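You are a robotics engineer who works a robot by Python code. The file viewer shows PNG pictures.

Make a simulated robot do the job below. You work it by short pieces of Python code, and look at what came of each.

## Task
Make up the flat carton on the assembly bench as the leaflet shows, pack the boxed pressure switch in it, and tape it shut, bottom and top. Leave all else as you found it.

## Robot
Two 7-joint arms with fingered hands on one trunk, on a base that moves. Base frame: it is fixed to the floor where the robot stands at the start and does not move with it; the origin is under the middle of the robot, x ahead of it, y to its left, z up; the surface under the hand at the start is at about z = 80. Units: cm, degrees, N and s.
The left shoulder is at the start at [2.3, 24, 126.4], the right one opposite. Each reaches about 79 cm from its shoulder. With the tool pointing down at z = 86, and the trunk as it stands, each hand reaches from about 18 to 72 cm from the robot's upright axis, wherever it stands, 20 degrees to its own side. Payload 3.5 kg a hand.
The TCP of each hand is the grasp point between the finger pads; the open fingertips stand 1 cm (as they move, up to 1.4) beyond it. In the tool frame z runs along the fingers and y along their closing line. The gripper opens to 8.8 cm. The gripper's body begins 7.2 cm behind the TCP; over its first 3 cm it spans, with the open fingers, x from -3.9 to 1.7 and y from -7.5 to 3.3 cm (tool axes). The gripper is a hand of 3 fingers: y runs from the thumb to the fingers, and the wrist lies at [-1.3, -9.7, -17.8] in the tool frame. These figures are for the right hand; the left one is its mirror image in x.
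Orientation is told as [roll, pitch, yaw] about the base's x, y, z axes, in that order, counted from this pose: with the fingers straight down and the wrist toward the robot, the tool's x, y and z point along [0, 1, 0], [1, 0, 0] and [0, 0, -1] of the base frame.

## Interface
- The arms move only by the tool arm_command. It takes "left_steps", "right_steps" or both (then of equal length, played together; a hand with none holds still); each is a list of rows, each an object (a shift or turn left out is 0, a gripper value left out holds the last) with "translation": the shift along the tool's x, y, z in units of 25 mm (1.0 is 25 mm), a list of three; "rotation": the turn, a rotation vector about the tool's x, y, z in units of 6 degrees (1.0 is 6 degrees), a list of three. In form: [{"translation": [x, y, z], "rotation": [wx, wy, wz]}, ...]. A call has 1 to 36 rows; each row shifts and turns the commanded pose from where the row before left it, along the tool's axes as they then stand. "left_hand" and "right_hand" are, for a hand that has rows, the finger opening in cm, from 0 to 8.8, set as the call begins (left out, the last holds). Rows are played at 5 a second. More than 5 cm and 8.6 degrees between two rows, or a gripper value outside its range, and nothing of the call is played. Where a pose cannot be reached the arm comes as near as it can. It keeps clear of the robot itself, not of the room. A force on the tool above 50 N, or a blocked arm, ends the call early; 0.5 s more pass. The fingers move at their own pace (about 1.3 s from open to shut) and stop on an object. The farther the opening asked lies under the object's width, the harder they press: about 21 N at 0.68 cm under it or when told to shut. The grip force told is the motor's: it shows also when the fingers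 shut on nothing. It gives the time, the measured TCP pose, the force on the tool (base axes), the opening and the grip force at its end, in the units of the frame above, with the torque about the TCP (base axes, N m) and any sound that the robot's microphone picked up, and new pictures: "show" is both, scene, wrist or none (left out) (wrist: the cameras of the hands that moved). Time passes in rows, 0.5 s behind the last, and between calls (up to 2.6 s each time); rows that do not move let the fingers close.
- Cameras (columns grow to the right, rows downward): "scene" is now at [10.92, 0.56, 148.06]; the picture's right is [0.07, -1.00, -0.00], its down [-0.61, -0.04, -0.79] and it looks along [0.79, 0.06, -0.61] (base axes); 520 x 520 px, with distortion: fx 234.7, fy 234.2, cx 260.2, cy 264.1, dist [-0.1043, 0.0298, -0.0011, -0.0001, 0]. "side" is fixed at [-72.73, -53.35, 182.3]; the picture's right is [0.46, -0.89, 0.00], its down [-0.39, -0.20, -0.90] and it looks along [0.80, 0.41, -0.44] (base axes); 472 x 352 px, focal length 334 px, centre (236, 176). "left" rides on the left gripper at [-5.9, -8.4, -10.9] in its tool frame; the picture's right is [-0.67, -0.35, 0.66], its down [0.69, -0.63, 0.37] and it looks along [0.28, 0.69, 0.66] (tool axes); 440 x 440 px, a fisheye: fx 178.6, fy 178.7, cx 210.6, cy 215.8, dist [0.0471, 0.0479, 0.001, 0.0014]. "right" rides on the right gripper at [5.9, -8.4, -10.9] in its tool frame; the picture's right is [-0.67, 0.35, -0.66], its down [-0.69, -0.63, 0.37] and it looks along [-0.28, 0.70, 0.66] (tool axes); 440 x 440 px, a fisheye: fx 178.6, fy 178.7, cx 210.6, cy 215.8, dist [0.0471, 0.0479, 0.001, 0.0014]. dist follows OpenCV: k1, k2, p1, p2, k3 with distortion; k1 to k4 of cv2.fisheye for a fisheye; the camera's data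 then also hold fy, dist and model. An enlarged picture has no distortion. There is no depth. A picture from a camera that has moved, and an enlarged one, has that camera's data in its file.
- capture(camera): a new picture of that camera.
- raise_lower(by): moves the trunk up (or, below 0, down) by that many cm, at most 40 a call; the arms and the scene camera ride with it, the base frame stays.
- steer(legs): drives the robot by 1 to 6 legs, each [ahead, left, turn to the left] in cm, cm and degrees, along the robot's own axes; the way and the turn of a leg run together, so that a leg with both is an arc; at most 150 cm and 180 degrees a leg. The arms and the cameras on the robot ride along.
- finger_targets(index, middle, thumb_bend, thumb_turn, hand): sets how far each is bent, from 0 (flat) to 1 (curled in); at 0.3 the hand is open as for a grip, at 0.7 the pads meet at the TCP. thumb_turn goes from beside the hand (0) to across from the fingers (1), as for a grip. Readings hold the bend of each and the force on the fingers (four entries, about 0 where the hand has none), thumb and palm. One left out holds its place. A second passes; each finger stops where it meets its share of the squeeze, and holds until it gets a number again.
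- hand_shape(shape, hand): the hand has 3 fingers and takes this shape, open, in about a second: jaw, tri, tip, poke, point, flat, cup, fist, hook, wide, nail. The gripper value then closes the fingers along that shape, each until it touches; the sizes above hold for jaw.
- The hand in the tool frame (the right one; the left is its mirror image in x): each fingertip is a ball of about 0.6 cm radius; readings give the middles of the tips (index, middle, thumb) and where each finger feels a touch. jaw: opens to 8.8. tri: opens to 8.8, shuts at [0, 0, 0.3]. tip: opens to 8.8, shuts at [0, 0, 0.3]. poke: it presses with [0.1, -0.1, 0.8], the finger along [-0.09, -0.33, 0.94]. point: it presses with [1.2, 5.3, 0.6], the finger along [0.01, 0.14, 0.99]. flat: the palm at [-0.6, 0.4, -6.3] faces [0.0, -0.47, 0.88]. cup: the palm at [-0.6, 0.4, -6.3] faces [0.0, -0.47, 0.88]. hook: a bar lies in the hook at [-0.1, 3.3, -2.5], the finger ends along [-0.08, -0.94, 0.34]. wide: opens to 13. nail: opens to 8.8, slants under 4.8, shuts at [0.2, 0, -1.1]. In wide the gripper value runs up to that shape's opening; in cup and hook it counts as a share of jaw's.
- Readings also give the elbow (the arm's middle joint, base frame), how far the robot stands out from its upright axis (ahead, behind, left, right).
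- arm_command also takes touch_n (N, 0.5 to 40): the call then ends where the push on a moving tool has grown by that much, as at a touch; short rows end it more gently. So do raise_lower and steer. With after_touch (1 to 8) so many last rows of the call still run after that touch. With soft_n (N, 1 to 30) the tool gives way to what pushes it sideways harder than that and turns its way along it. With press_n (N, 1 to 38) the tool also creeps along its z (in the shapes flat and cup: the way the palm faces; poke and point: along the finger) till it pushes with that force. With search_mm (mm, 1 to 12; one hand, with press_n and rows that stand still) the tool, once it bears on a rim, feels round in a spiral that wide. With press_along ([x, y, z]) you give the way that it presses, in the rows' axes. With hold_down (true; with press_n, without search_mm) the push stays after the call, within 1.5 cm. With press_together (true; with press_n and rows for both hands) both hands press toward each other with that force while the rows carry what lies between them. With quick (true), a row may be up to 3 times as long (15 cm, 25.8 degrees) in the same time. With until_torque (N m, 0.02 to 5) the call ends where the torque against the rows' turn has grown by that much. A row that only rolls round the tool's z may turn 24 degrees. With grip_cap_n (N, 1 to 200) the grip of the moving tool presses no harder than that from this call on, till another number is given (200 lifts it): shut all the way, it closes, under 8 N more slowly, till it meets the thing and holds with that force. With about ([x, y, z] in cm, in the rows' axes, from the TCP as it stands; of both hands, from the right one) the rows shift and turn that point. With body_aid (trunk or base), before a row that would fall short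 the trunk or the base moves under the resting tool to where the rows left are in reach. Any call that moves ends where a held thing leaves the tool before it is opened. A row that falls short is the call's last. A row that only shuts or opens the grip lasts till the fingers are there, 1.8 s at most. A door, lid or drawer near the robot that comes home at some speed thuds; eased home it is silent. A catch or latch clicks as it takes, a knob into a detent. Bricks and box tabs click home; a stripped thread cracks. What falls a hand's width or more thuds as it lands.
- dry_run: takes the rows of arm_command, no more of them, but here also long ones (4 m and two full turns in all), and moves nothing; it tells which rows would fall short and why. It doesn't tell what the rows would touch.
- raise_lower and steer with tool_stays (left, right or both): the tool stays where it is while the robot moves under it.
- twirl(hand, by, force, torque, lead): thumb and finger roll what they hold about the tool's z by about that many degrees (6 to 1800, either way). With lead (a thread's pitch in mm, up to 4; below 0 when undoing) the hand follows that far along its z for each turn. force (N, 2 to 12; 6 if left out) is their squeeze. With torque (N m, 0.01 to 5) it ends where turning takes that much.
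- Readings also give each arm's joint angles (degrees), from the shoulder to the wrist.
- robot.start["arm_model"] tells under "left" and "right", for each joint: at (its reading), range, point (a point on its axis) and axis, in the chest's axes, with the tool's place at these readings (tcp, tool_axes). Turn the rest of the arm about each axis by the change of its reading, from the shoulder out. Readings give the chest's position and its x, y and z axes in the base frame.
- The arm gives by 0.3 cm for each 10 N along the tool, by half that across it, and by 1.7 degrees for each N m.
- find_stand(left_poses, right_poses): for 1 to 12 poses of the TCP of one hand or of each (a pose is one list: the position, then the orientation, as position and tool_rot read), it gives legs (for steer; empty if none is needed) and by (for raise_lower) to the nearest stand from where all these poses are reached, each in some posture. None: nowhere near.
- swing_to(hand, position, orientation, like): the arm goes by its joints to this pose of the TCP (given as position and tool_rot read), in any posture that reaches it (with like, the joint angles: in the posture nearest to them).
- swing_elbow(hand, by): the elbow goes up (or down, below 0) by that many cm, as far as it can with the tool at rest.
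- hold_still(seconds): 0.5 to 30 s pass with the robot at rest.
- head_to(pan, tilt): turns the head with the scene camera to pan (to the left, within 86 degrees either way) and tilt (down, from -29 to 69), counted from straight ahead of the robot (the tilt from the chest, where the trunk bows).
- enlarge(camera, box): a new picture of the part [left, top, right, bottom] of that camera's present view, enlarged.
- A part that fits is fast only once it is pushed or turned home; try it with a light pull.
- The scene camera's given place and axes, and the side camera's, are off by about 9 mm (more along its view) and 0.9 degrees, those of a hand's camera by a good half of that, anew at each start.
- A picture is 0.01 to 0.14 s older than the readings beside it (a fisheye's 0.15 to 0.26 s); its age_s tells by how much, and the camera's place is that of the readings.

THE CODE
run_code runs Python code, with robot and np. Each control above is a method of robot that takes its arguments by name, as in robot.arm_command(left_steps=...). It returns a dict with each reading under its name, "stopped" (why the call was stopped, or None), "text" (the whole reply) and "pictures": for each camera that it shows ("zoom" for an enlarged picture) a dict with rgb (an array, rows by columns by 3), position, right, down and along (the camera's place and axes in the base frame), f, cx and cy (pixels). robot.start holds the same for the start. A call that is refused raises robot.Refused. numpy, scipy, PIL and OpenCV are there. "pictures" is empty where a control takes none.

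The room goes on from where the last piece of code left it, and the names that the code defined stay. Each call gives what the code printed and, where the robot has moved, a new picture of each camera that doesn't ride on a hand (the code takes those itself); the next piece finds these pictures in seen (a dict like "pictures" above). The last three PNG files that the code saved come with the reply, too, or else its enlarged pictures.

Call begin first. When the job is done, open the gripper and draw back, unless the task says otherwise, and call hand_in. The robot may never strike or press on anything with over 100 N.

Request:
begin()

```text
The code runs in /workdir/runs/start0.
t: 0.0
left_position: [37.86, 14.37, 97.75]
left_tool_rot: [0.1, 0.1, 0.0]
left_force: [-0.4, 0.4, -0.1]
left_moment: [0.04, 0.01, 0.03]
left_gripper_width: 8.77
left_finger_force: 0.1
left_shape: jaw
left_bend: [0.3, 0.3, 0.3, 0.97]
left_finger forces: [0.0, 0.0, 0.0, 0.1, 0.1, 0.0]
left_fingertips: [[-0.5, 4.93, 0.23], [0.88, 5.0, 0.29], [0.05, -5.06, 0.12]]
left_joint angles: [5.8, -6.4, -13.7, 132.3, 29.7, -124.7, 50.6]
left_elbow: [6.7, 20.0, 96.75]
right_position: [46.31, -31.64, 95.53]
right_tool_rot: [0.0, 0.0, -0.1]
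right_force: [0.3, 0.7, 0.2]
right_moment: [0.01, -0.02, 0.01]
right_gripper_width: 8.76
right_finger_force: 0.0
right_shape: jaw
right_bend: [0.3, 0.3, 0.3, 0.97]
right_finger forces: [0.0, 0.0, 0.0, 0.0, 0.0, 0.0]
right_fingertips: [[0.43, 4.89, 0.24], [-0.89, 5.04, 0.22], [0.07, -4.99, 0.16]]
right_joint angles: [28.1, 68.9, -39.2, 113.8, 59.3, -70.9, 72.2]
right_elbow: [14.06, -50.33, 116.79]
trunk travel left (down, up): [-33.9, 11.5]
robot x, y, heading: [-0.04, 0.11, -0.1]
stands out: [52.8, 23.0, 29.9, 57.8]
chest position: [-1.73, -0.06, 126.42]
chest axes: [[0.9993, 0.0, -0.0382], [0.0, 1.0, 0.0012], [0.0382, -0.0012, 0.9993]]
head pan, tilt: [4.3, 35.5]
at 0 s; pictures: scene, side
```

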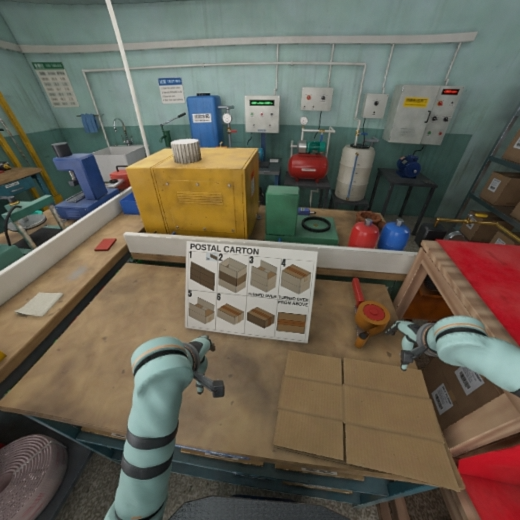

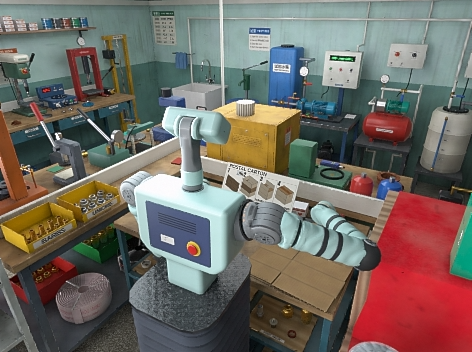

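```python
from PIL import Image
import json
def save(p,name,scale=1):
    im=Image.fromarray(np.asarray(p['rgb']).astype('uint8'))
    if scale!=1: im=im.resize((int(im.width*scale),int(im.height*scale)),Image.LANCZOS)
    im.save(name)
r=robot.enlarge(camera='scene',box=[180,232,325,345]); save(r['pictures']['zoom'],'a.png')
print({k:v for k,v in r['pictures']['zoom'].items() if k!='rgb'}, r['pictures']['zoom']['rgb'].shape)
r=robot.enlarge(camera='scene',box=[260,260,500,500]); save(r['pictures']['zoom'],'b.png')
r=robot.enlarge(camera='scene',box=[0,230,270,500]); save(r['pictures']['zoom'],'c.png')
print(robot.start.keys()); print(robot.start['arm_model'])
```

```text
{'position': array([ 10.92,   0.56, 148.06]), 'right': array([ 0.0742, -0.9972, -0.004 ]), 'down': array([-0.6102, -0.0422, -0.7911]), 'along': array([ 0.7888,  0.0612, -0.6116]), 'f': 822.5, 'cx': 288.0, 'cy': 171.1, 'age_s': 0.039} (520, 520, 3)
dict_keys(['stopped', 'text', 't', 'left_position', 'left_tool_rot', 'left_force', 'left_moment', 'left_gripper_width', 'left_finger_force', 'left_shape', 'left_bend', 'left_finger forces', 'left_fingertips', 'left_joint angles', 'left_elbow', 'right_position', 'right_tool_rot', 'right_force', 'right_moment', 'right_gripper_width', 'right_finger_force', 'right_shape', 'right_bend', 'right_finger forces', 'right_fingertips', 'right_joint angles', 'right_elbow', 'trunk travel left (down, up)', 'robot x, y, heading', 'stands out', 'chest position', 'chest axes', 'head pan, tilt', 'pictures', 'arm_model'])
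{'left': {'at': [5.79, -6.44, -13.66, 132.27, 29.68, -124.75, 50.63], 'range': [[-66.0, 170.0], [-23.0, 147.0], [-147.0, 147.0], [2.0, 144.0], [-164.0, 164.0], [-164.0, 164.0], [-172.0, 172.0]], 'point': [[3.82, 17.45, 0.09], [4.02, 24.18, 0.1], [4.87, 23.15, -8.84], [9.61, 19.97, -29.33], [17.57, 18.13, -24.31], [30.11, 15.84, -9.63], [33.58, 15.84, -13.89]], 'axis': [[0.0004, -0.9557, -0.2944], [0.9948, -0.0297, 0.0978], [-0.0938, 0.1147, 0.989], [-0.2745, -0.9578, 0.0851], [-0.6451, 0.1178, -0.755], [-0.8349, -0.5493, -0.0349], [-0.6321, 0.001, 0.7749]], 'slides': [False, False, False, False, False, False, False], 'tcp': [40.47, 14.55, -27.02], 'tool_axes': [[0.0, 1.0, -0.0012], [0.9993, 0.0, 0.0384], [0.0384, -0.0012, -0.9993]]}, 'right': {'at': [28.07, 68.87, -39.16, 113.75, 59.34, -70.89, 72.17], 'range': [[-66.0, 170.0], [-23.0, 147.0], [-147.0, 147.0], [2.0, 144.0], [-164.0, 164.0], [-164.0, 164.0], [-172.0, 172.0]], 'point': [[3.82, -17.15, 0.13], [4.75, -23.82, 0.37], [7.39, -32.06, -2.25], [16.2, -50.26, -8.88], [24.65, -45.95, -10.33], [38.68, -32.54, -11.33], [42.17, -32.55, -15.59]], 'axis': [[-0.0005, -0.955, 0.2966], [-0.8817, -0.1395, -0.4506], [0.2921, -0.9116, -0.2894], [0.2696, -0.2118, 0.9394], [0.7222, 0.6897, -0.0517], [0.9547, -0.2643, 0.1364], [0.6337, -0.0028, -0.7736]], 'slides': [False, False, False, False, False, False, False], 'tcp': [49.08, -31.33, -28.72], 'tool_axes': [[-0.0003, 1.0, -0.0039], [0.9992, 0.0004, 0.0405], [0.0405, -0.0039, -0.9992]]}}
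at 0 s; pictures: a.png, b.png, c.png
```

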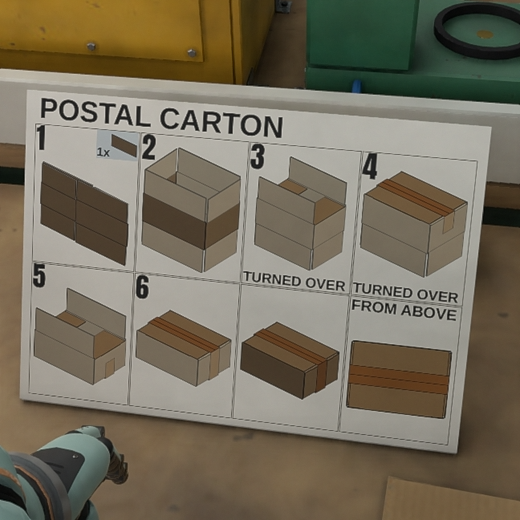

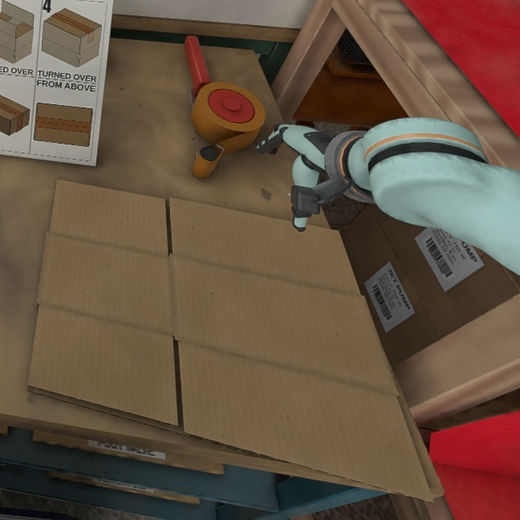

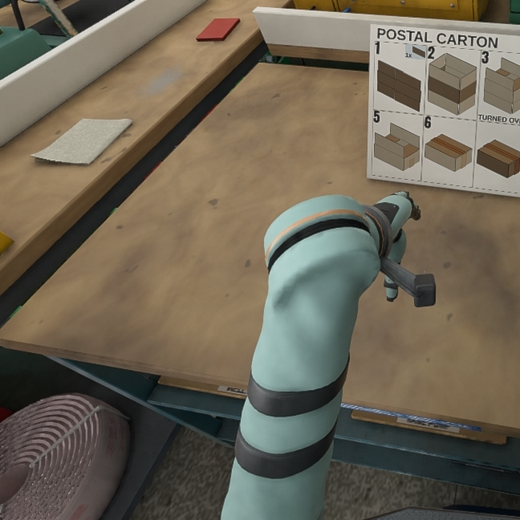

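```python
r=robot.enlarge(camera='scene',box=[184,244,254,314]); a=r['pictures']['zoom']['rgb']
r=robot.enlarge(camera='scene',box=[244,250,320,326]); b=r['pictures']['zoom']['rgb']
Image.fromarray(np.hstack([a,b])).save('a.png')
r=robot.enlarge(camera='scene',box=[184,280,254,350]); a=r['pictures']['zoom']['rgb']
r=robot.enlarge(camera='scene',box=[244,285,314,355]); b=r['pictures']['zoom']['rgb']
Image.fromarray(np.hstack([a,b])).save('b.png')
r=robot.enlarge(camera='side',box=[220,200,380,352]); a=r['pictures']['zoom']['rgb']
Image.fromarray(a).resize((a.shape[1]*2,a.shape[0]*2),Image.LANCZOS).save('c.png')
```

```text
at 0 s; pictures: a.png, b.png, c.png
```

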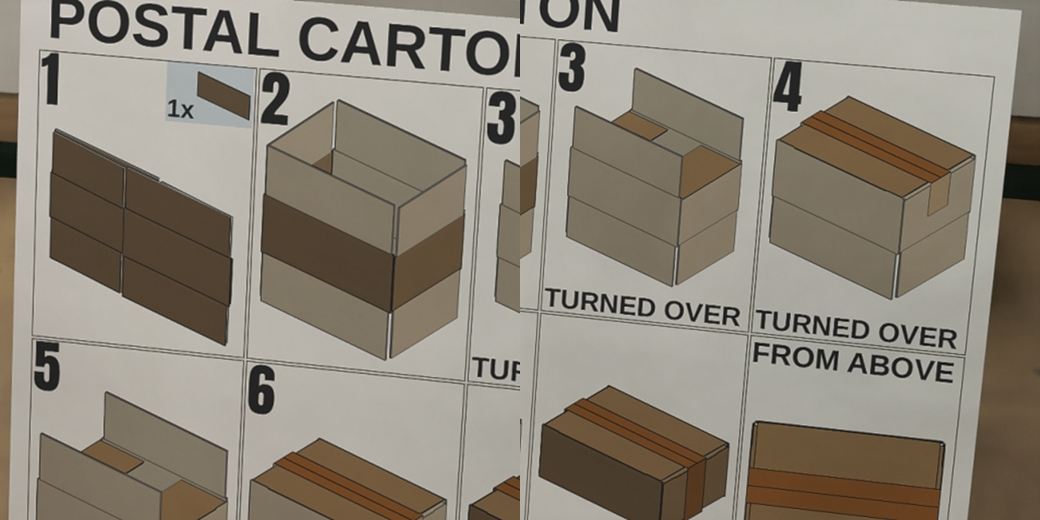

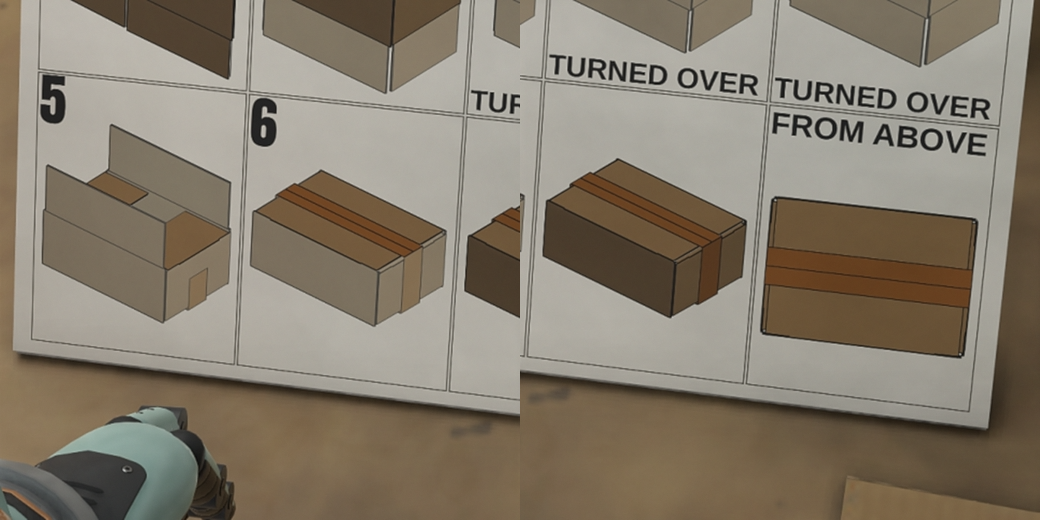

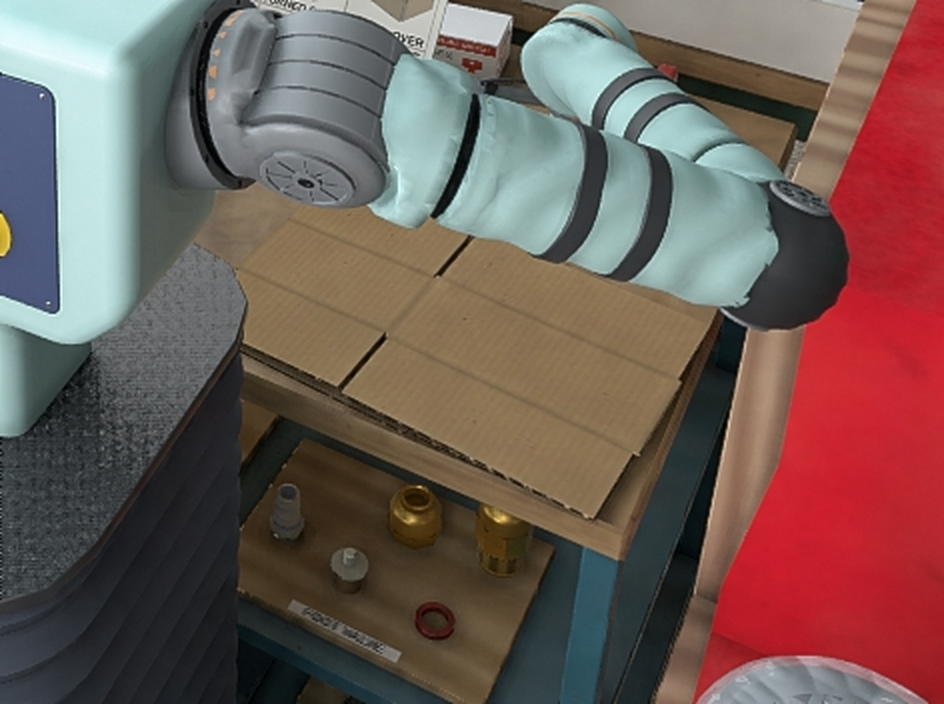

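```python
r=robot.enlarge(camera='side',box=[260,165,340,235]); a=r['pictures']['zoom']['rgb']
Image.fromarray(a).resize((a.shape[1]*2,a.shape[0]*2),Image.LANCZOS).save('a.png')
r=robot.capture(camera='right'); save(r['pictures']['right'],'b.png',2)
print({k:v for k,v in r['pictures']['right'].items() if k!='rgb'})
r=robot.capture(camera='left'); save(r['pictures']['left'],'c.png',2)
print({k:v for k,v in r['pictures']['left'].items() if k!='rgb'})
print({k:v for k,v in robot.start['pictures']['scene'].items() if k!='rgb'})
print({k:v for k,v in robot.start['pictures']['side'].items() if k!='rgb'})
```

```text
{'position': array([ 37.87, -25.68, 106.5 ]), 'right': array([ 0.3486, -0.6677,  0.6578]), 'down': array([-0.6278, -0.6875, -0.3651]), 'along': array([ 0.696 , -0.2857, -0.6588]), 'f': 178.6, 'cx': 210.6, 'cy': 215.8, 'fy': 178.7, 'dist': array([0.0471, 0.0479, 0.001 , 0.0014]), 'model': 'fisheye', 'age_s': 0.224}
{'position': array([ 29.45,   8.43, 108.62]), 'right': array([-0.3495, -0.6682, -0.6568]), 'down': array([-0.6297,  0.6865, -0.3634]), 'along': array([ 0.6937,  0.2866, -0.6607]), 'f': 178.6, 'cx': 210.6, 'cy': 215.8, 'fy': 178.7, 'dist': array([0.0471, 0.0479, 0.001 , 0.0014]), 'model': 'fisheye', 'age_s': 0.174}
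{'position': array([ 10.92,   0.56, 148.06]), 'right': array([ 0.0742, -0.9972, -0.004 ]), 'down': array([-0.6102, -0.0422, -0.7911]), 'along': array([ 0.7888,  0.0612, -0.6116]), 'f': 234.7, 'cx': 260.2, 'cy': 264.1, 'fy': 234.2, 'dist': array([-1.043e-01,  2.980e-02, -1.100e-03, -1.000e-04,  0.000e+00]), 'model': 'radial', 'age_s': 0.039}
{'position': array([-72.73, -53.35, 182.3 ]), 'right': array([ 0.4618, -0.887 ,  0.    ]), 'down': array([-0.3916, -0.2039, -0.8973]), 'along': array([ 0.7958,  0.4144, -0.4415]), 'f': 334.5, 'cx': 236.0, 'cy': 176.0, 'age_s': 0.059}
at 0 s; pictures: a.png, b.png, c.png
```

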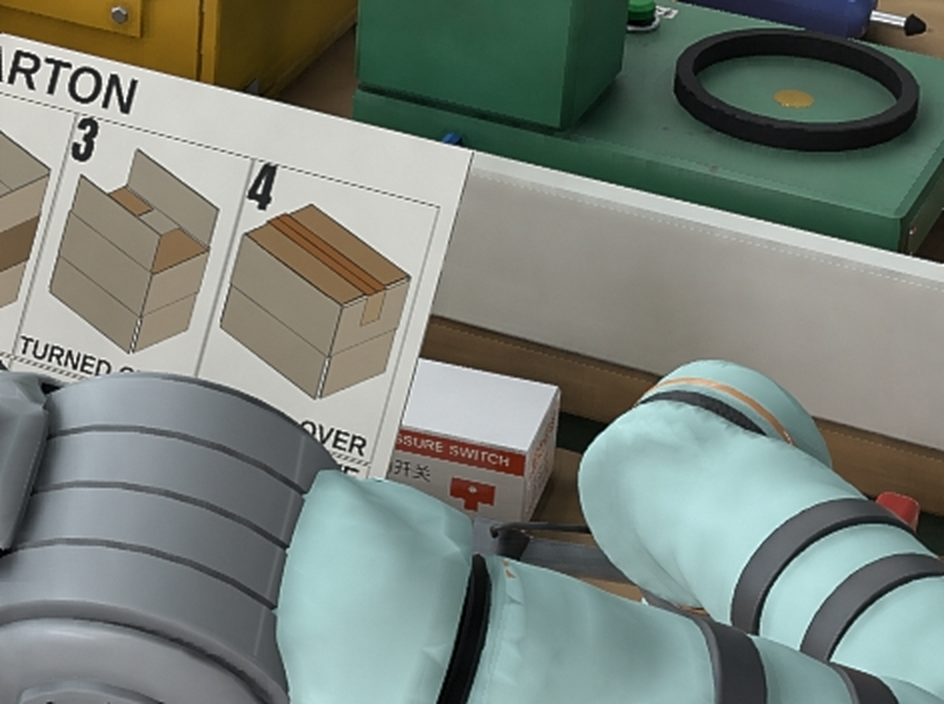

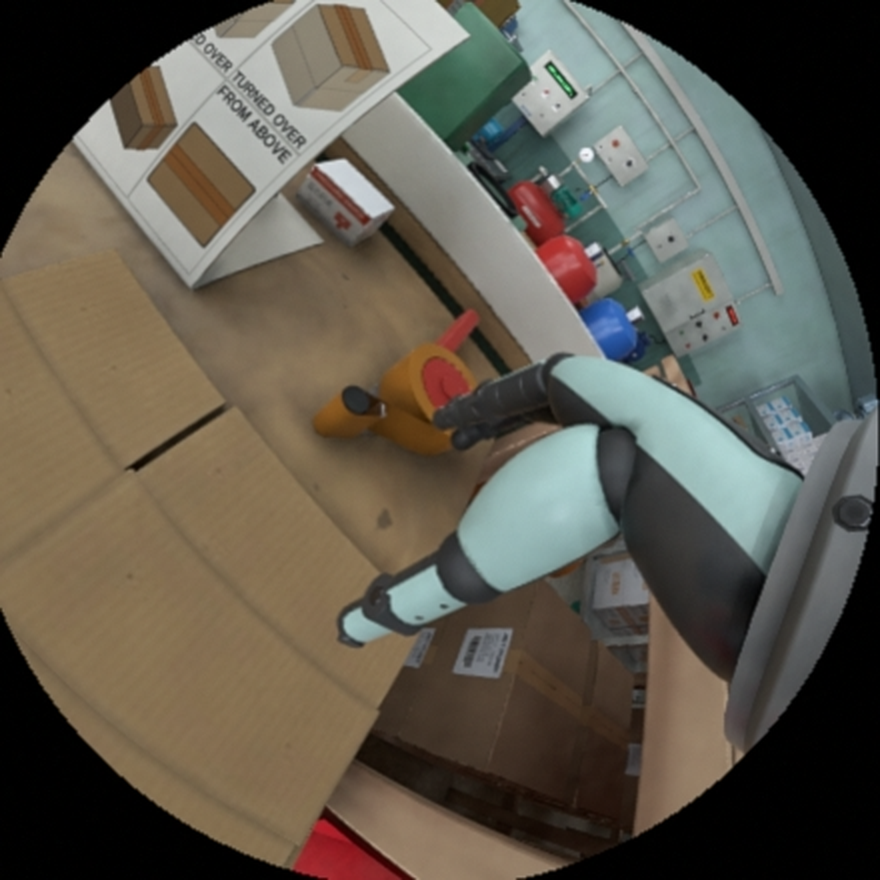

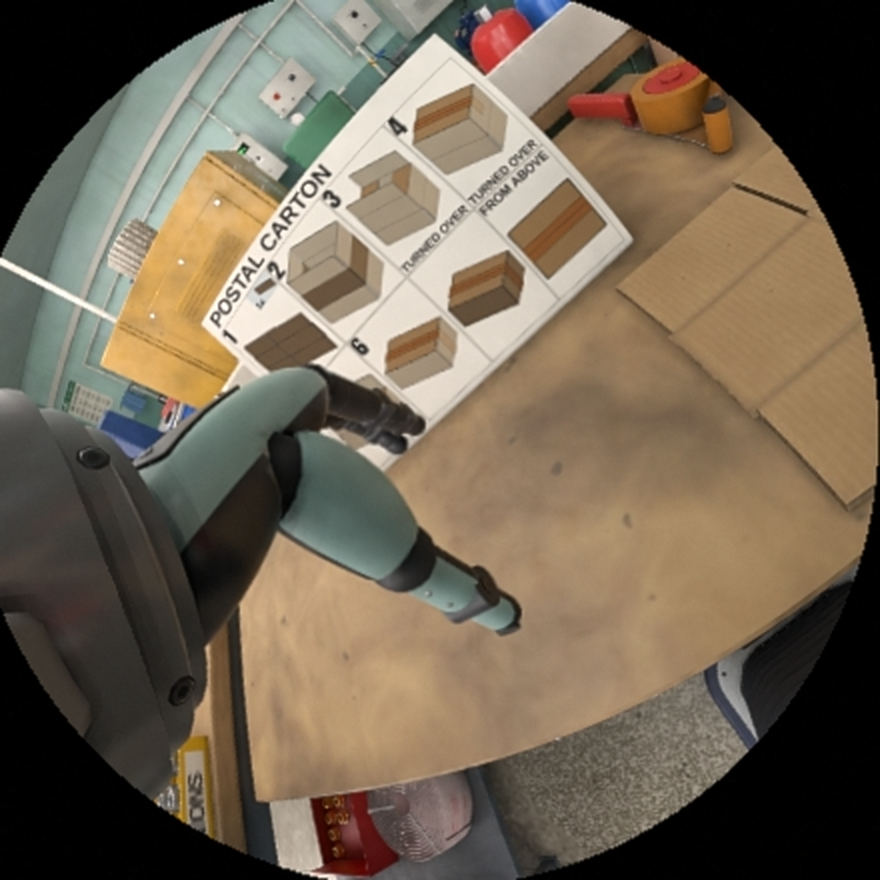

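```python
import cv2
from scipy.spatial.transform import Rotation as Rot
from PIL import ImageDraw
np.set_printoptions(precision=2,suppress=True,linewidth=150)
def Kof(p): return np.array([[p['f'],0,p['cx']],[0,p.get('fy',p['f']),p['cy']],[0,0,1.]])
def Rof(p): return np.array([p['right'],p['down'],p['along']]).T
def ray(p,u,v):
    pt=np.array([[[u,v]]],float); m=p.get('model')
    if m=='fisheye': x,y=cv2.fisheye.undistortPoints(pt,Kof(p),np.array(p['dist'],float))[0,0]
    elif m=='radial': x,y=cv2.undistortPointsIter(pt,Kof(p),np.array(p['dist'],float),None,None,(3,100,1e-9))[0,0]
    else: x,y=(u-p['cx'])/p['f'],(v-p['cy'])/p['f']
    d=Rof(p)@np.array([x,y,1]); return np.array(p['position'],float),d/np.linalg.norm(d)
def onz(p,u,v,z):
    o,d=ray(p,u,v); return o+d*(z-o[2])/d[2]
def onplane(p,u,v,p0,n):
    o,d=ray(p,u,v); return o+d*np.dot(np.array(p0)-o,n)/np.dot(d,n)
def proj(p,P):
    P=np.atleast_2d(np.array(P,float)); c=(P-p['position'])@Rof(p); m=p.get('model')
    if m=='fisheye':
        r=np.hypot(c[:,0],c[:,1]); th=np.arctan2(r,c[:,2]); k=p['dist']
        td=th*(1+k[0]*th**2+k[1]*th**4+k[2]*th**6+k[3]*th**8)
        return np.c_[p['f']*td*c[:,0]/np.maximum(r,1e-9)+p['cx'],p['fy']*td*c[:,1]/np.maximum(r,1e-9)+p['cy']]
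    d=np.array(p['dist'],float) if m=='radial' else np.zeros(5)
    return cv2.projectPoints(c,np.zeros(3),np.zeros(3),Kof(p),d)[0][:,0]
def tri(*obs):
    A=np.zeros((3,3));b=np.zeros(3);rs=[]
    for p,u,v in obs:
        o,d=ray(p,u,v); M=np.eye(3)-np.outer(d,d); A+=M; b+=M@o; rs.append((o,M))
    X=np.linalg.solve(A,b); return X,[round(float(np.linalg.norm(M@(X-o))),2) for o,M in rs]
def ortho(p,z,x0,x1,y0,y1,s=12):
    # top view: up = +x, left = +y
    xs=np.arange(x1,x0,-1/s); ys=np.arange(y1,y0,-1/s)
    X,Y=np.meshgrid(xs,ys,indexing='ij')
    uv=proj(p,np.c_[X.ravel(),Y.ravel(),np.full(X.size,z)]).reshape(X.shape+(2,)).astype('float32')
    im=cv2.remap(np.asarray(p['rgb']).astype('uint8'),uv[...,0],uv[...,1],cv2.INTER_CUBIC)
    im=Image.fromarray(im); d=ImageDraw.Draw(im)
    for x in range(int(np.ceil(x0/5))*5,int(x1)+1,5):
        for y in range(int(np.ceil(y0/5))*5,int(y1)+1,5):
            u,v=(y1-y)*s,(x1-x)*s; d.line([u-2,v,u+2,v],fill=(0,255,255)); d.line([u,v-2,u,v+2],fill=(0,255,255))
        d.text((2,(x1-x)*s-5),str(x),fill=(255,255,0))
    for y in range(int(np.ceil(y0/5))*5,int(y1)+1,5): d.text(((y1-y)*s-6,2),str(y),fill=(255,255,0))
    return im
S0=robot.start['pictures']['scene']; D0=robot.start['pictures']['side']
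R0=robot.capture(camera='right')['pictures']['right']; L0=robot.capture(camera='left')['pictures']['left']
ortho(S0,80.5,10,100,-60,60,9).save('a.png')
ortho(R0,80.5,10,100,-60,20,10).save('b.png')
z=robot.enlarge(camera='scene',box=[335,270,415,350])['pictures']['zoom']; a=z['rgb']
z2=robot.enlarge(camera='left',box=[275,10,375,110])['pictures']['zoom']; b=z2['rgb']
z3=robot.enlarge(camera='right',box=[145,145,250,250])['pictures']['zoom']; c=z3['rgb']
im=Image.new('RGB',(520+440+440,520)); im.paste(Image.fromarray(a),(0,0)); im.paste(Image.fromarray(b),(520,0)); im.paste(Image.fromarray(c),(960,0)); im.save('c.png')
```

```text
at 0 s; pictures: a.png, b.png, c.png
```

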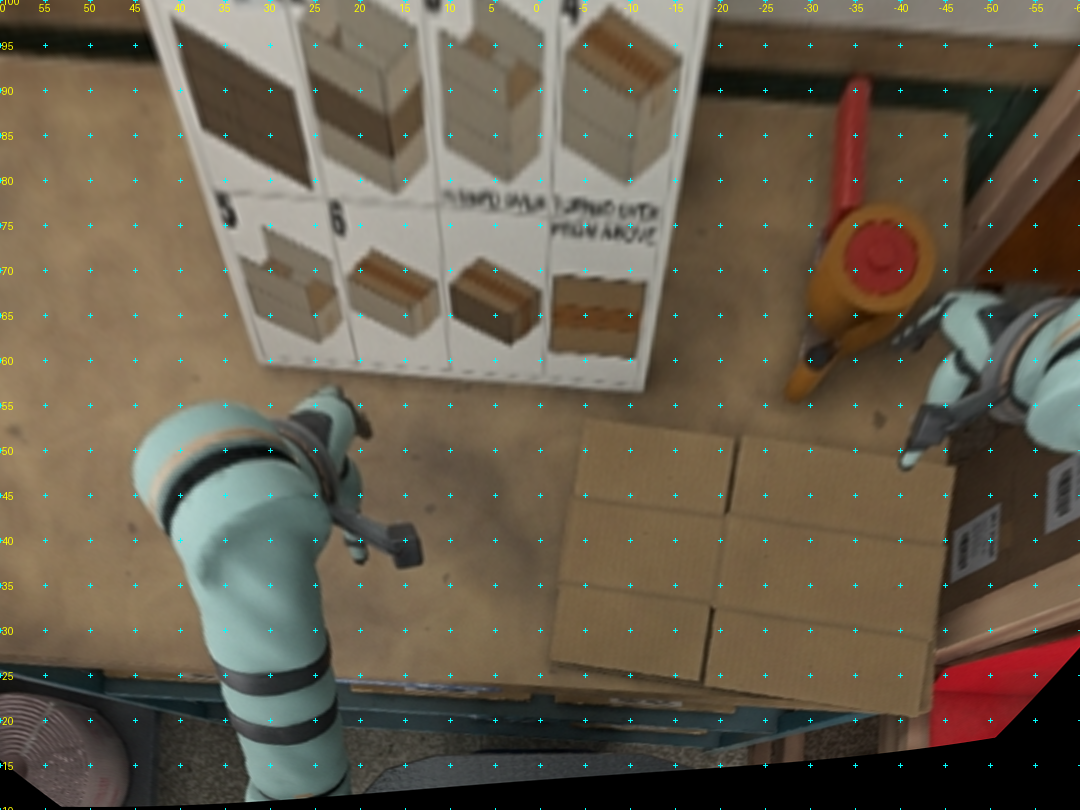

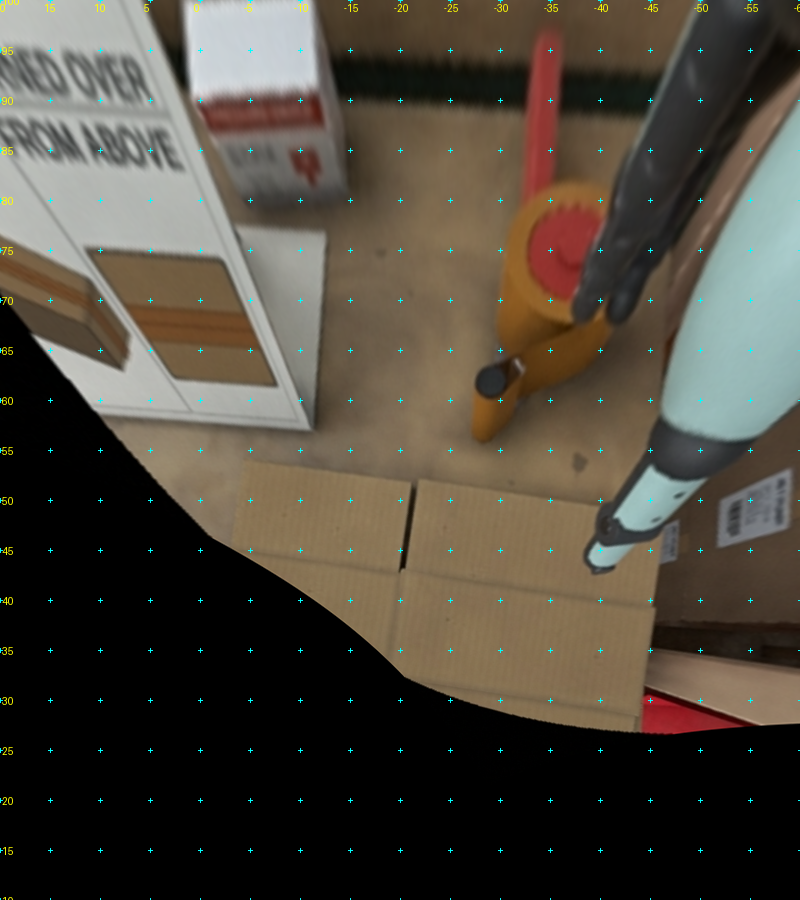

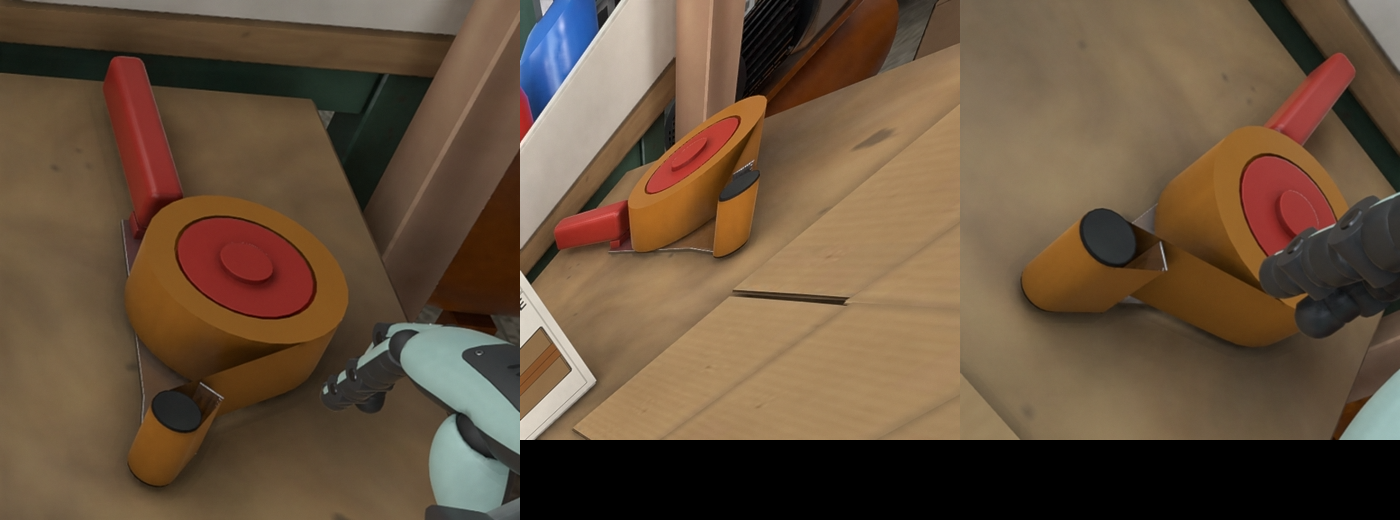

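```python
import time
RB=np.array([[0,1,0],[1,0,0],[0,0,-1.]]).T
def Rm(rpy): return Rot.from_euler('xyz',rpy,degrees=True).as_matrix()@RB
def rpy(R): return Rot.from_matrix(R@RB.T).as_euler('xyz',degrees=True)
def rot(ax,deg):
    ax={'x':[1,0,0],'y':[0,1,0],'z':[0,0,1]}.get(ax,ax) if isinstance(ax,str) else ax
    ax=np.array(ax,float); return Rot.from_rotvec(ax/np.linalg.norm(ax)*np.radians(deg)).as_matrix()
def unit(v): v=np.array(v,float); return v/np.linalg.norm(v)
def Rzy(z,y):
    z=unit(z); y=np.array(y,float); y=unit(y-z*np.dot(y,z)); return np.array([np.cross(y,z),y,z]).T
ST={}
def upd(r):
    for k,v in r.items():
        if k not in('pictures',): ST[k]=v
    return r
upd(robot.start)
def pose(h): return np.array(ST[h+'_position'],float),Rm(ST[h+'_tool_rot'])
z=robot.enlarge(camera='side',box=[255,245,335,320])['pictures']['zoom']; save(z,'a.png',2)
z=robot.enlarge(camera='left',box=[340,170,440,270])['pictures']['zoom']; save(z,'b.png',2)
z=robot.enlarge(camera='scene',box=[265,410,365,490])['pictures']['zoom']; save(z,'c.png',2)
r=robot.dry_run(right_steps=[{'translation':[0,0,-4]}]); print(r['text'])
```

```text
every row is in reach
right fingertips at the last pose, as now bent (base frame): [[51.2, -30.9, 105.6], [51.3, -32.3, 105.5], [41.3, -31.4, 105.7]]
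at 0 s; pictures: scene, side, a.png, b.png, c.png
```

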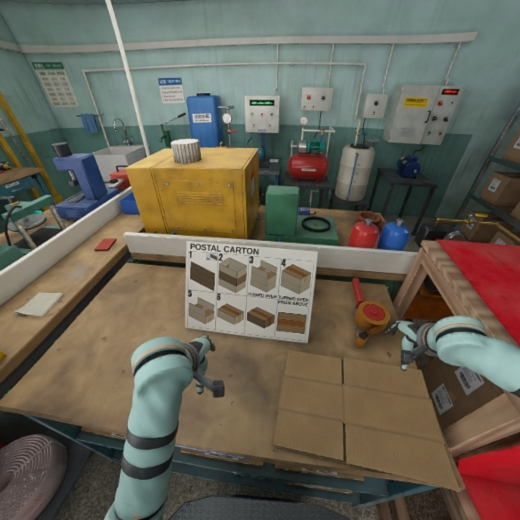

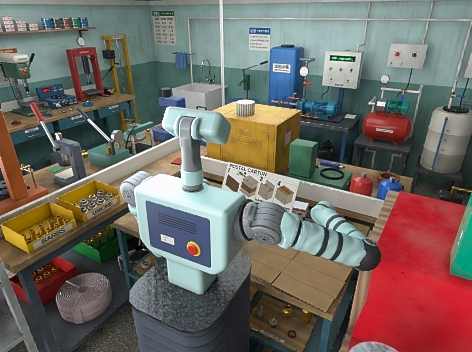

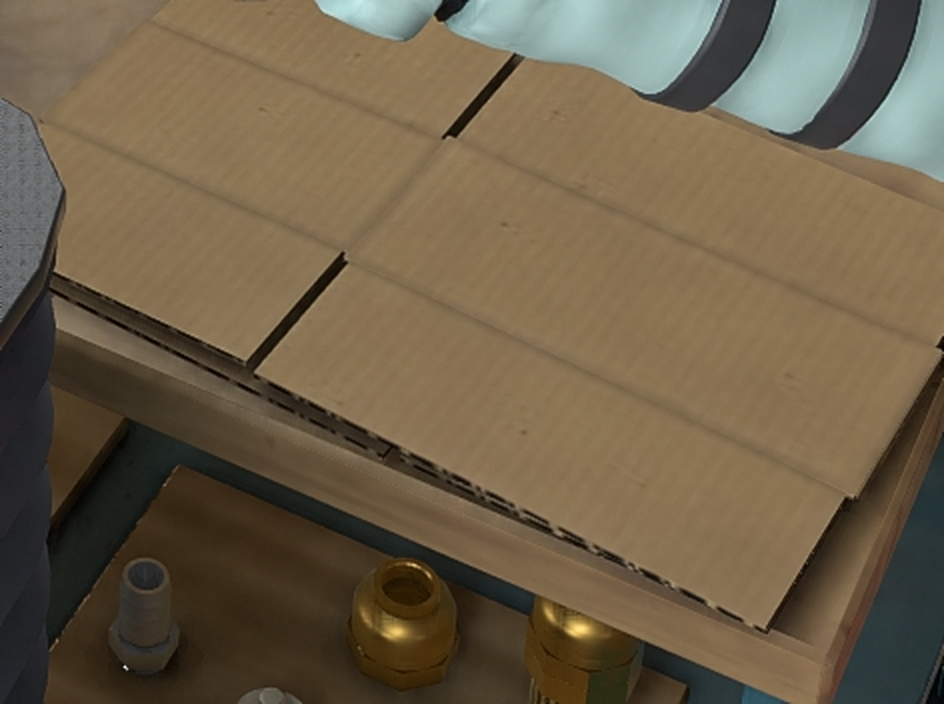

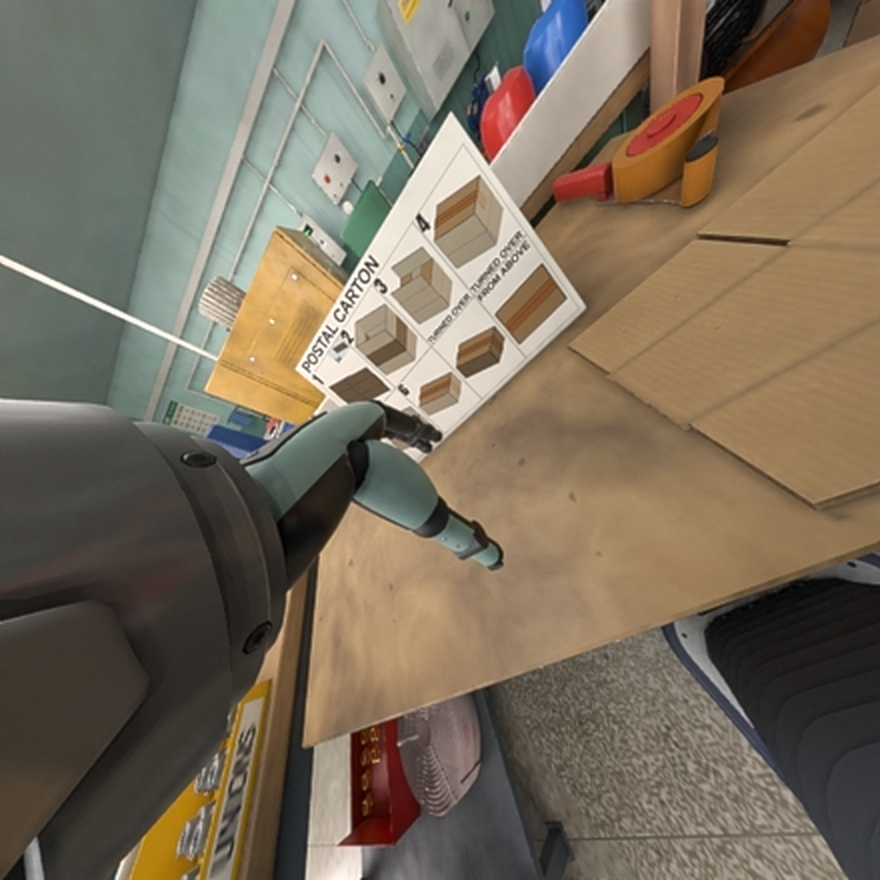

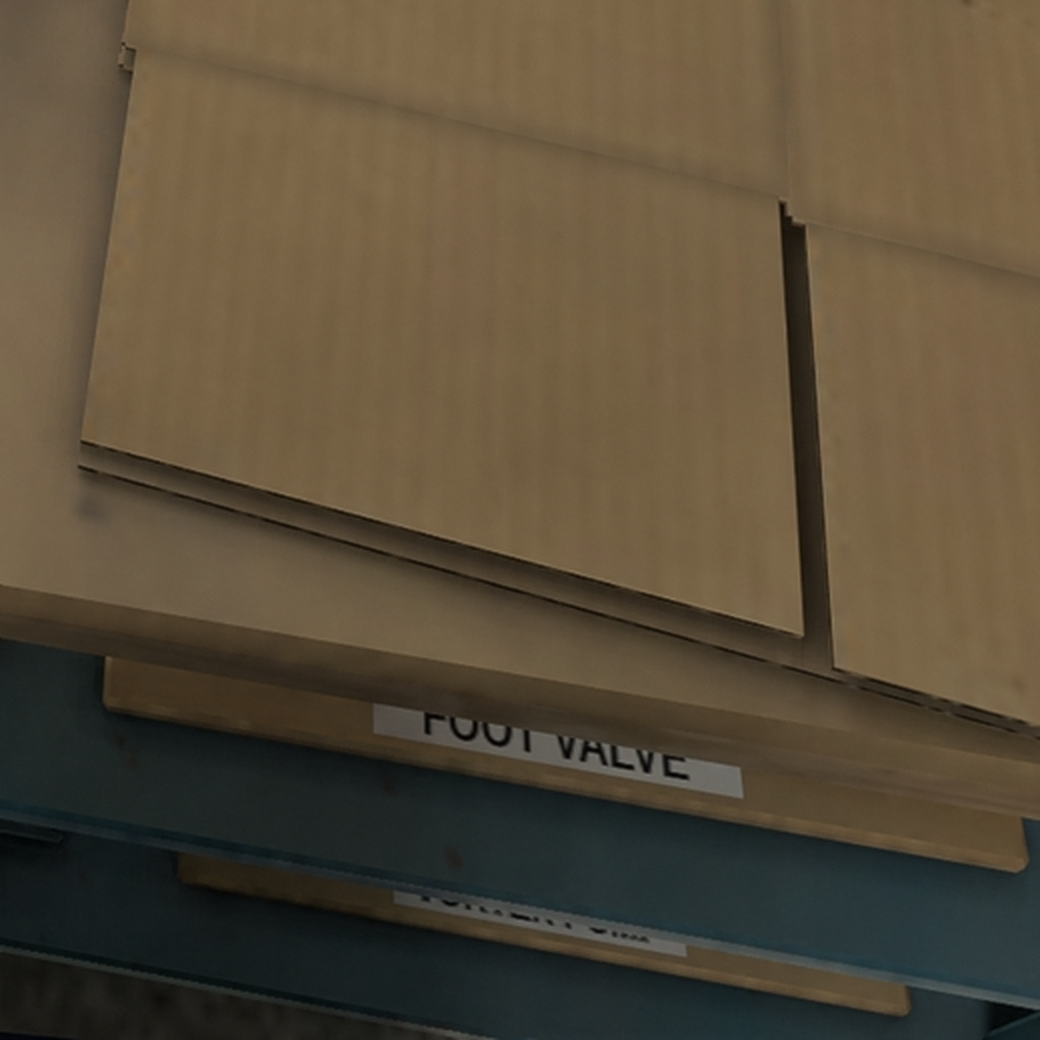

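```python
from scipy.spatial.transform import Slerp
def brief(r,hs=('left','right')):
    if r.get('stopped'): print('STOPPED:',r['stopped'])
    for h in hs:
        if h+'_position' in r: print(h[0].upper(),np.array(r[h+'_position']),np.array(r[h+'_tool_rot']),'F',np.array(r[h+'_force']),'M',np.array(r[h+'_moment']),'w',r[h+'_gripper_width'],'g',r[h+'_finger_force'],'elb',np.round(r[h+'_elbow']))
    for l in r['text'].split('\n'):
        if ':' not in l or any(w in l.lower() for w in('sound','heard','short','touch')): print('  >',l)
def interp(a,b,n):
    sl=Slerp([0,1],Rot.from_matrix([a[1],b[1]]))
    return [(a[0]+(np.array(b[0])-a[0])*t,sl(t).as_matrix()) for t in np.linspace(0,1,n+1)[1:]]
def nsteps(a,b,v,w):
    return max(1,int(np.ceil(max(np.linalg.norm(np.array(b[0])-a[0])/v,np.degrees(Rot.from_matrix(a[1].T@b[1]).magnitude())/w)-1e-6)))
def rows_of(a,ps):
    out=[]
    for b in ps:
        out.append({'translation':[float(x) for x in a[1].T@(np.array(b[0])-a[0])/2.5],'rotation':[float(x) for x in np.degrees(Rot.from_matrix(a[1].T@b[1]).as_rotvec())/6]}); a=b
    return out
def PP(x,cur):
    p,R=x
    p=cur[0] if p is None else np.array(p,float)
    R=cur[1] if R is None else (Rm(R) if np.array(R).shape==(3,) else np.array(R))
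    return (p,R)
CMD={}
def plan(left=None,right=None,v=2.5,w=6,rel=False):
    W={h:(x if isinstance(x,list) else [x]) for h,x in(('left',left),('right',right)) if x is not None}
    st={h:(CMD[h] if rel and h in CMD else pose(h)) for h in W}; cur=dict(st); P={h:[] for h in W}
    for i in range(max(len(x) for x in W.values())):
        tg={h:(PP(W[h][i],cur[h]) if i<len(W[h]) else cur[h]) for h in W}
        n=max(nsteps(cur[h],tg[h],v,w) for h in W)
        for h in W: P[h]+=interp(cur[h],tg[h],n); cur[h]=tg[h]
    return {h:rows_of(st[h],P[h]) for h in W},cur
def go(left=None,right=None,v=2.5,w=6,rel=False,quiet=False,still=0,**kw):
    rw,cur=plan(left,right,v,w,rel)
    for h in rw: rw[h]+=[{}]*still
    n=len(next(iter(rw.values())))
    for i in range(0,n,36):
        r=upd(robot.arm_command(**{h+'_steps':rw[h][i:i+36] for h in rw},**kw))
        if r['stopped']: break
    for h in rw: CMD[h]=pose(h) if r['stopped'] else cur[h]
    if not quiet or r['stopped']: brief(r,rw.keys())
    for h in rw:
        e=np.linalg.norm(pose(h)[0]-cur[h][0]); ea=np.degrees(Rot.from_matrix(pose(h)[1].T@cur[h][1]).magnitude())
        if (e>0.6 or ea>2.5) and not r['stopped']: print('  !! off target',h,round(e,2),round(ea,1))
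    return r
def dry(left=None,right=None,v=5,w=8):
    rw,cur=plan(left,right,v,w)
    if len(next(iter(rw.values())))>36: rw,cur=plan(left,right,15,30)
    r=robot.dry_run(**{h+'_steps':rw[h][:36] for h in rw}); print(r['text']); return r
def grip(h,wd,n=1,**kw):
    r=upd(robot.arm_command(**{h+'_steps':[{}]*n,h+'_hand':wd},**kw)); brief(r,[h]); return r
def shape(h,s): r=upd(robot.hand_shape(shape=s,hand=h)); return r
def cap(c): return robot.capture(camera=c)['pictures'][c]
def zoom(c,box): return robot.enlarge(camera=c,box=[int(b) for b in box])['pictures']['zoom']
def zat(c,P,half):
    p=cap(c); u,v=proj(p,P)[0]; H,W=p['rgb'].shape[:2]
    u=np.clip(u,half,W-half); v=np.clip(v,half,H-half)
    return zoom(c,[u-half,v-half,u+half,v+half])
def sheet(ps,name,scale=1):
    ims=[p if isinstance(p,Image.Image) else Image.fromarray(np.asarray(p['rgb']).astype('uint8')) for p in ps]
    ims=[i.resize((int(i.width*scale),int(i.height*scale)),Image.LANCZOS) if scale!=1 else i for i in ims]
    im=Image.new('RGB',(sum(i.width for i in ims),max(i.height for i in ims))); x=0
    for i in ims: im.paste(i,(x,0)); x+=i.width
    im.save(name)
for P in ([78,-32,82,0,0,90],[78,-32,82,0,0,-90],[68,-35,84,0,0,0],[83,-9,85,0,0,0],[83,-9,85,0,-40,30],[83,-9,85,0,-40,80]):
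    print(P, robot.find_stand(right_poses=[P])['text'])
```

```text
[78, -32, 82, 0, 0, 90] legs: None
by: None
[78, -32, 82, 0, 0, -90] legs: [[0.0, -15.0, 0.0], [0.0, 0.0, 90.0]]
by: -20.0
[68, -35, 84, 0, 0, 0] legs: []
by: -30.0
[83, -9, 85, 0, 0, 0] legs: [[0.0, -15.0, 0.0], [0.0, 0.0, 90.0]]
by: -20.0
[83, -9, 85, 0, -40, 30] legs: []
by: -30.0
[83, -9, 85, 0, -40, 80] legs: None
by: None
at 0 s; pictures: scene, side
```

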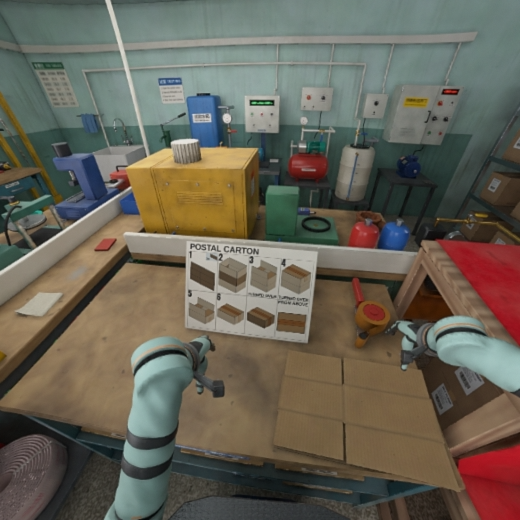

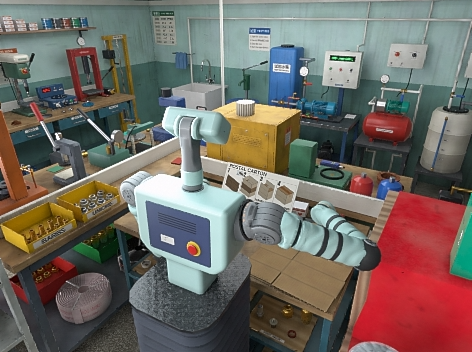

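```python
AM=robot.start['arm_model']
from scipy.optimize import least_squares
def chest(): return np.array(ST['chest position'],float),np.array(ST['chest axes'],float).T
def fk(h,q,ch=None,full=False):
    m=AM[h]; c,C=ch or chest()
    R=np.eye(3); t=np.zeros(3); pts=[]; axs=[]
    for i in range(7):
        a=np.array(m['axis'][i]); p=np.array(m['point'][i])
        pts.append(c+C@(R@p+t)); axs.append(C@R@a)
        th=np.radians(q[i]-m['at'][i]); K=np.array([[0,-a[2],a[1]],[a[2],0,-a[0]],[-a[1],a[0],0]])
        Ri=np.eye(3)+np.sin(th)*K+(1-np.cos(th))*K@K
        t=t+R@(p-Ri@p); R=R@Ri
    P=c+C@(R@np.array(m['tcp'])+t); T=C@R@np.array(m['tool_axes']).T
    return (P,T,np.array(pts),np.array(axs)) if full else (P,T)
def ik(h,P,T,q0,ch=None,it=60,margin=3,elb=None):
    lo,hi=np.array(AM[h]['range']).T; lo=lo+margin; hi=hi-margin; q=np.clip(np.array(q0,float),lo,hi); ch=ch or chest()
    for k in range(it):
        p,R,pts,axs=fk(h,q,ch,True)
        e=np.r_[np.array(P)-p,20*Rot.from_matrix(T@R.T).as_rotvec()]
        if np.linalg.norm(e)<0.03: break
        J=np.r_[np.cross(axs,p-pts).T,20*axs.T]
        free=np.ones(7,bool)
        for _ in range(3):
            Jf=J*free; dq=Jf.T@np.linalg.solve(Jf@Jf.T+np.eye(6)*(1+0.3*np.linalg.norm(e)),e)
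            bad=((q<=lo+1e-6)&(dq<0))|((q>=hi-1e-6)&(dq>0))
            if not bad.any(): break
            free&=~bad
        dq=np.degrees(dq); dq*=min(1,20/max(1e-9,np.abs(dq).max())); q=np.clip(q+dq,lo,hi)
    return q,float(np.linalg.norm(e))
def iks(h,P,T,ch=None,n=24,seed=0):
    rg=np.random.default_rng(seed); lo,hi=np.array(AM[h]['range']).T; out=[]
    for i in range(n):
        q,e=ik(h,P,T,rg.uniform(lo,hi)*0.8 if i else ST[h+'_joint angles'],ch)
        out.append((e,q))
    out.sort(key=lambda x:x[0]); return out
for h in('left','right'):
    p,R,pts,_=fk(h,ST[h+'_joint angles'],full=True); print(p,rpy(R)); print(pts)
ps=[]
for pan,tilt in((-60,55),(0,69),(60,55)):
    r=upd(robot.head_to(pan=pan,tilt=tilt)); ps.append(r['pictures']['scene'])
sheet(ps,'a.png'); LOOK=ps
r=upd(robot.head_to(pan=-15,tilt=50)); print(r['text'])
```

```text
[37.69 14.5  97.91] [-0.   -0.08 -0.08]
[[  2.09  17.39 126.38]
 [  2.29  24.12 126.4 ]
 [  2.8   23.11 117.43]
 [  6.76  19.96  96.77]
 [ 14.9   18.11 101.48]
 [ 27.98  15.79 115.68]
 [ 31.29  15.79 111.29]]
[ 46.22 -31.35  95.83] [-0.2  -0.16  0.06]
[[  2.09 -17.21 126.38]
 [  3.03 -23.88 126.58]
 [  5.57 -32.12 123.86]
 [ 14.12 -50.31 116.88]
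 [ 22.51 -45.99 115.12]
 [ 36.48 -32.57 113.59]
 [ 39.81 -32.58 109.21]]
t: 7.0
left_position: [37.85, 14.36, 97.73]
left_tool_rot: [0.1, 0.1, 0.0]
left_force: [-0.8, -0.5, 0.2]
left_moment: [0.04, -0.01, -0.03]
left_gripper_width: 8.77
left_finger_force: 0.0
left_shape: jaw
left_bend: [0.3, 0.3, 0.3, 0.97]
left_finger forces: [0.1, 0.0, 0.0, 0.1, 0.0, 0.0]
left_fingertips: [[-0.5, 4.93, 0.23], [0.88, 5.0, 0.29], [0.05, -5.06, 0.12]]
left_joint angles: [5.8, -6.5, -13.7, 132.2, 29.6, -124.8, 50.6]
left_elbow: [6.7, 19.84, 96.65]
right_position: [46.3, -31.64, 95.55]
right_tool_rot: [0.1, 0.0, -0.1]
right_force: [0.4, 0.8, 0.1]
right_moment: [0.01, -0.03, -0.01]
right_gripper_width: 8.76
right_finger_force: 0.0
right_shape: jaw
right_bend: [0.3, 0.3, 0.3, 0.97]
right_finger forces: [0.0, 0.0, 0.0, 0.0, 0.0, 0.0]
right_fingertips: [[0.43, 4.89, 0.24], [-0.89, 5.04, 0.22], [0.07, -4.99, 0.16]]
right_joint angles: [28.1, 68.9, -39.1, 113.7, 59.5, -70.9, 72.1]
right_elbow: [14.06, -50.33, 116.79]
trunk travel left (down, up): [-33.9, 11.5]
robot x, y, heading: [-0.04, 0.11, -0.1]
stands out: [52.8, 23.0, 29.9, 57.8]
chest position: [-1.73, -0.06, 126.42]
chest axes: [[0.9993, 0.0, -0.0382], [0.0, 1.0, 0.0012], [0.0382, -0.0012, 0.9993]]
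head pan, tilt: [-15.1, 50.1]
at 7 s; pictures: scene, side, a.png
```

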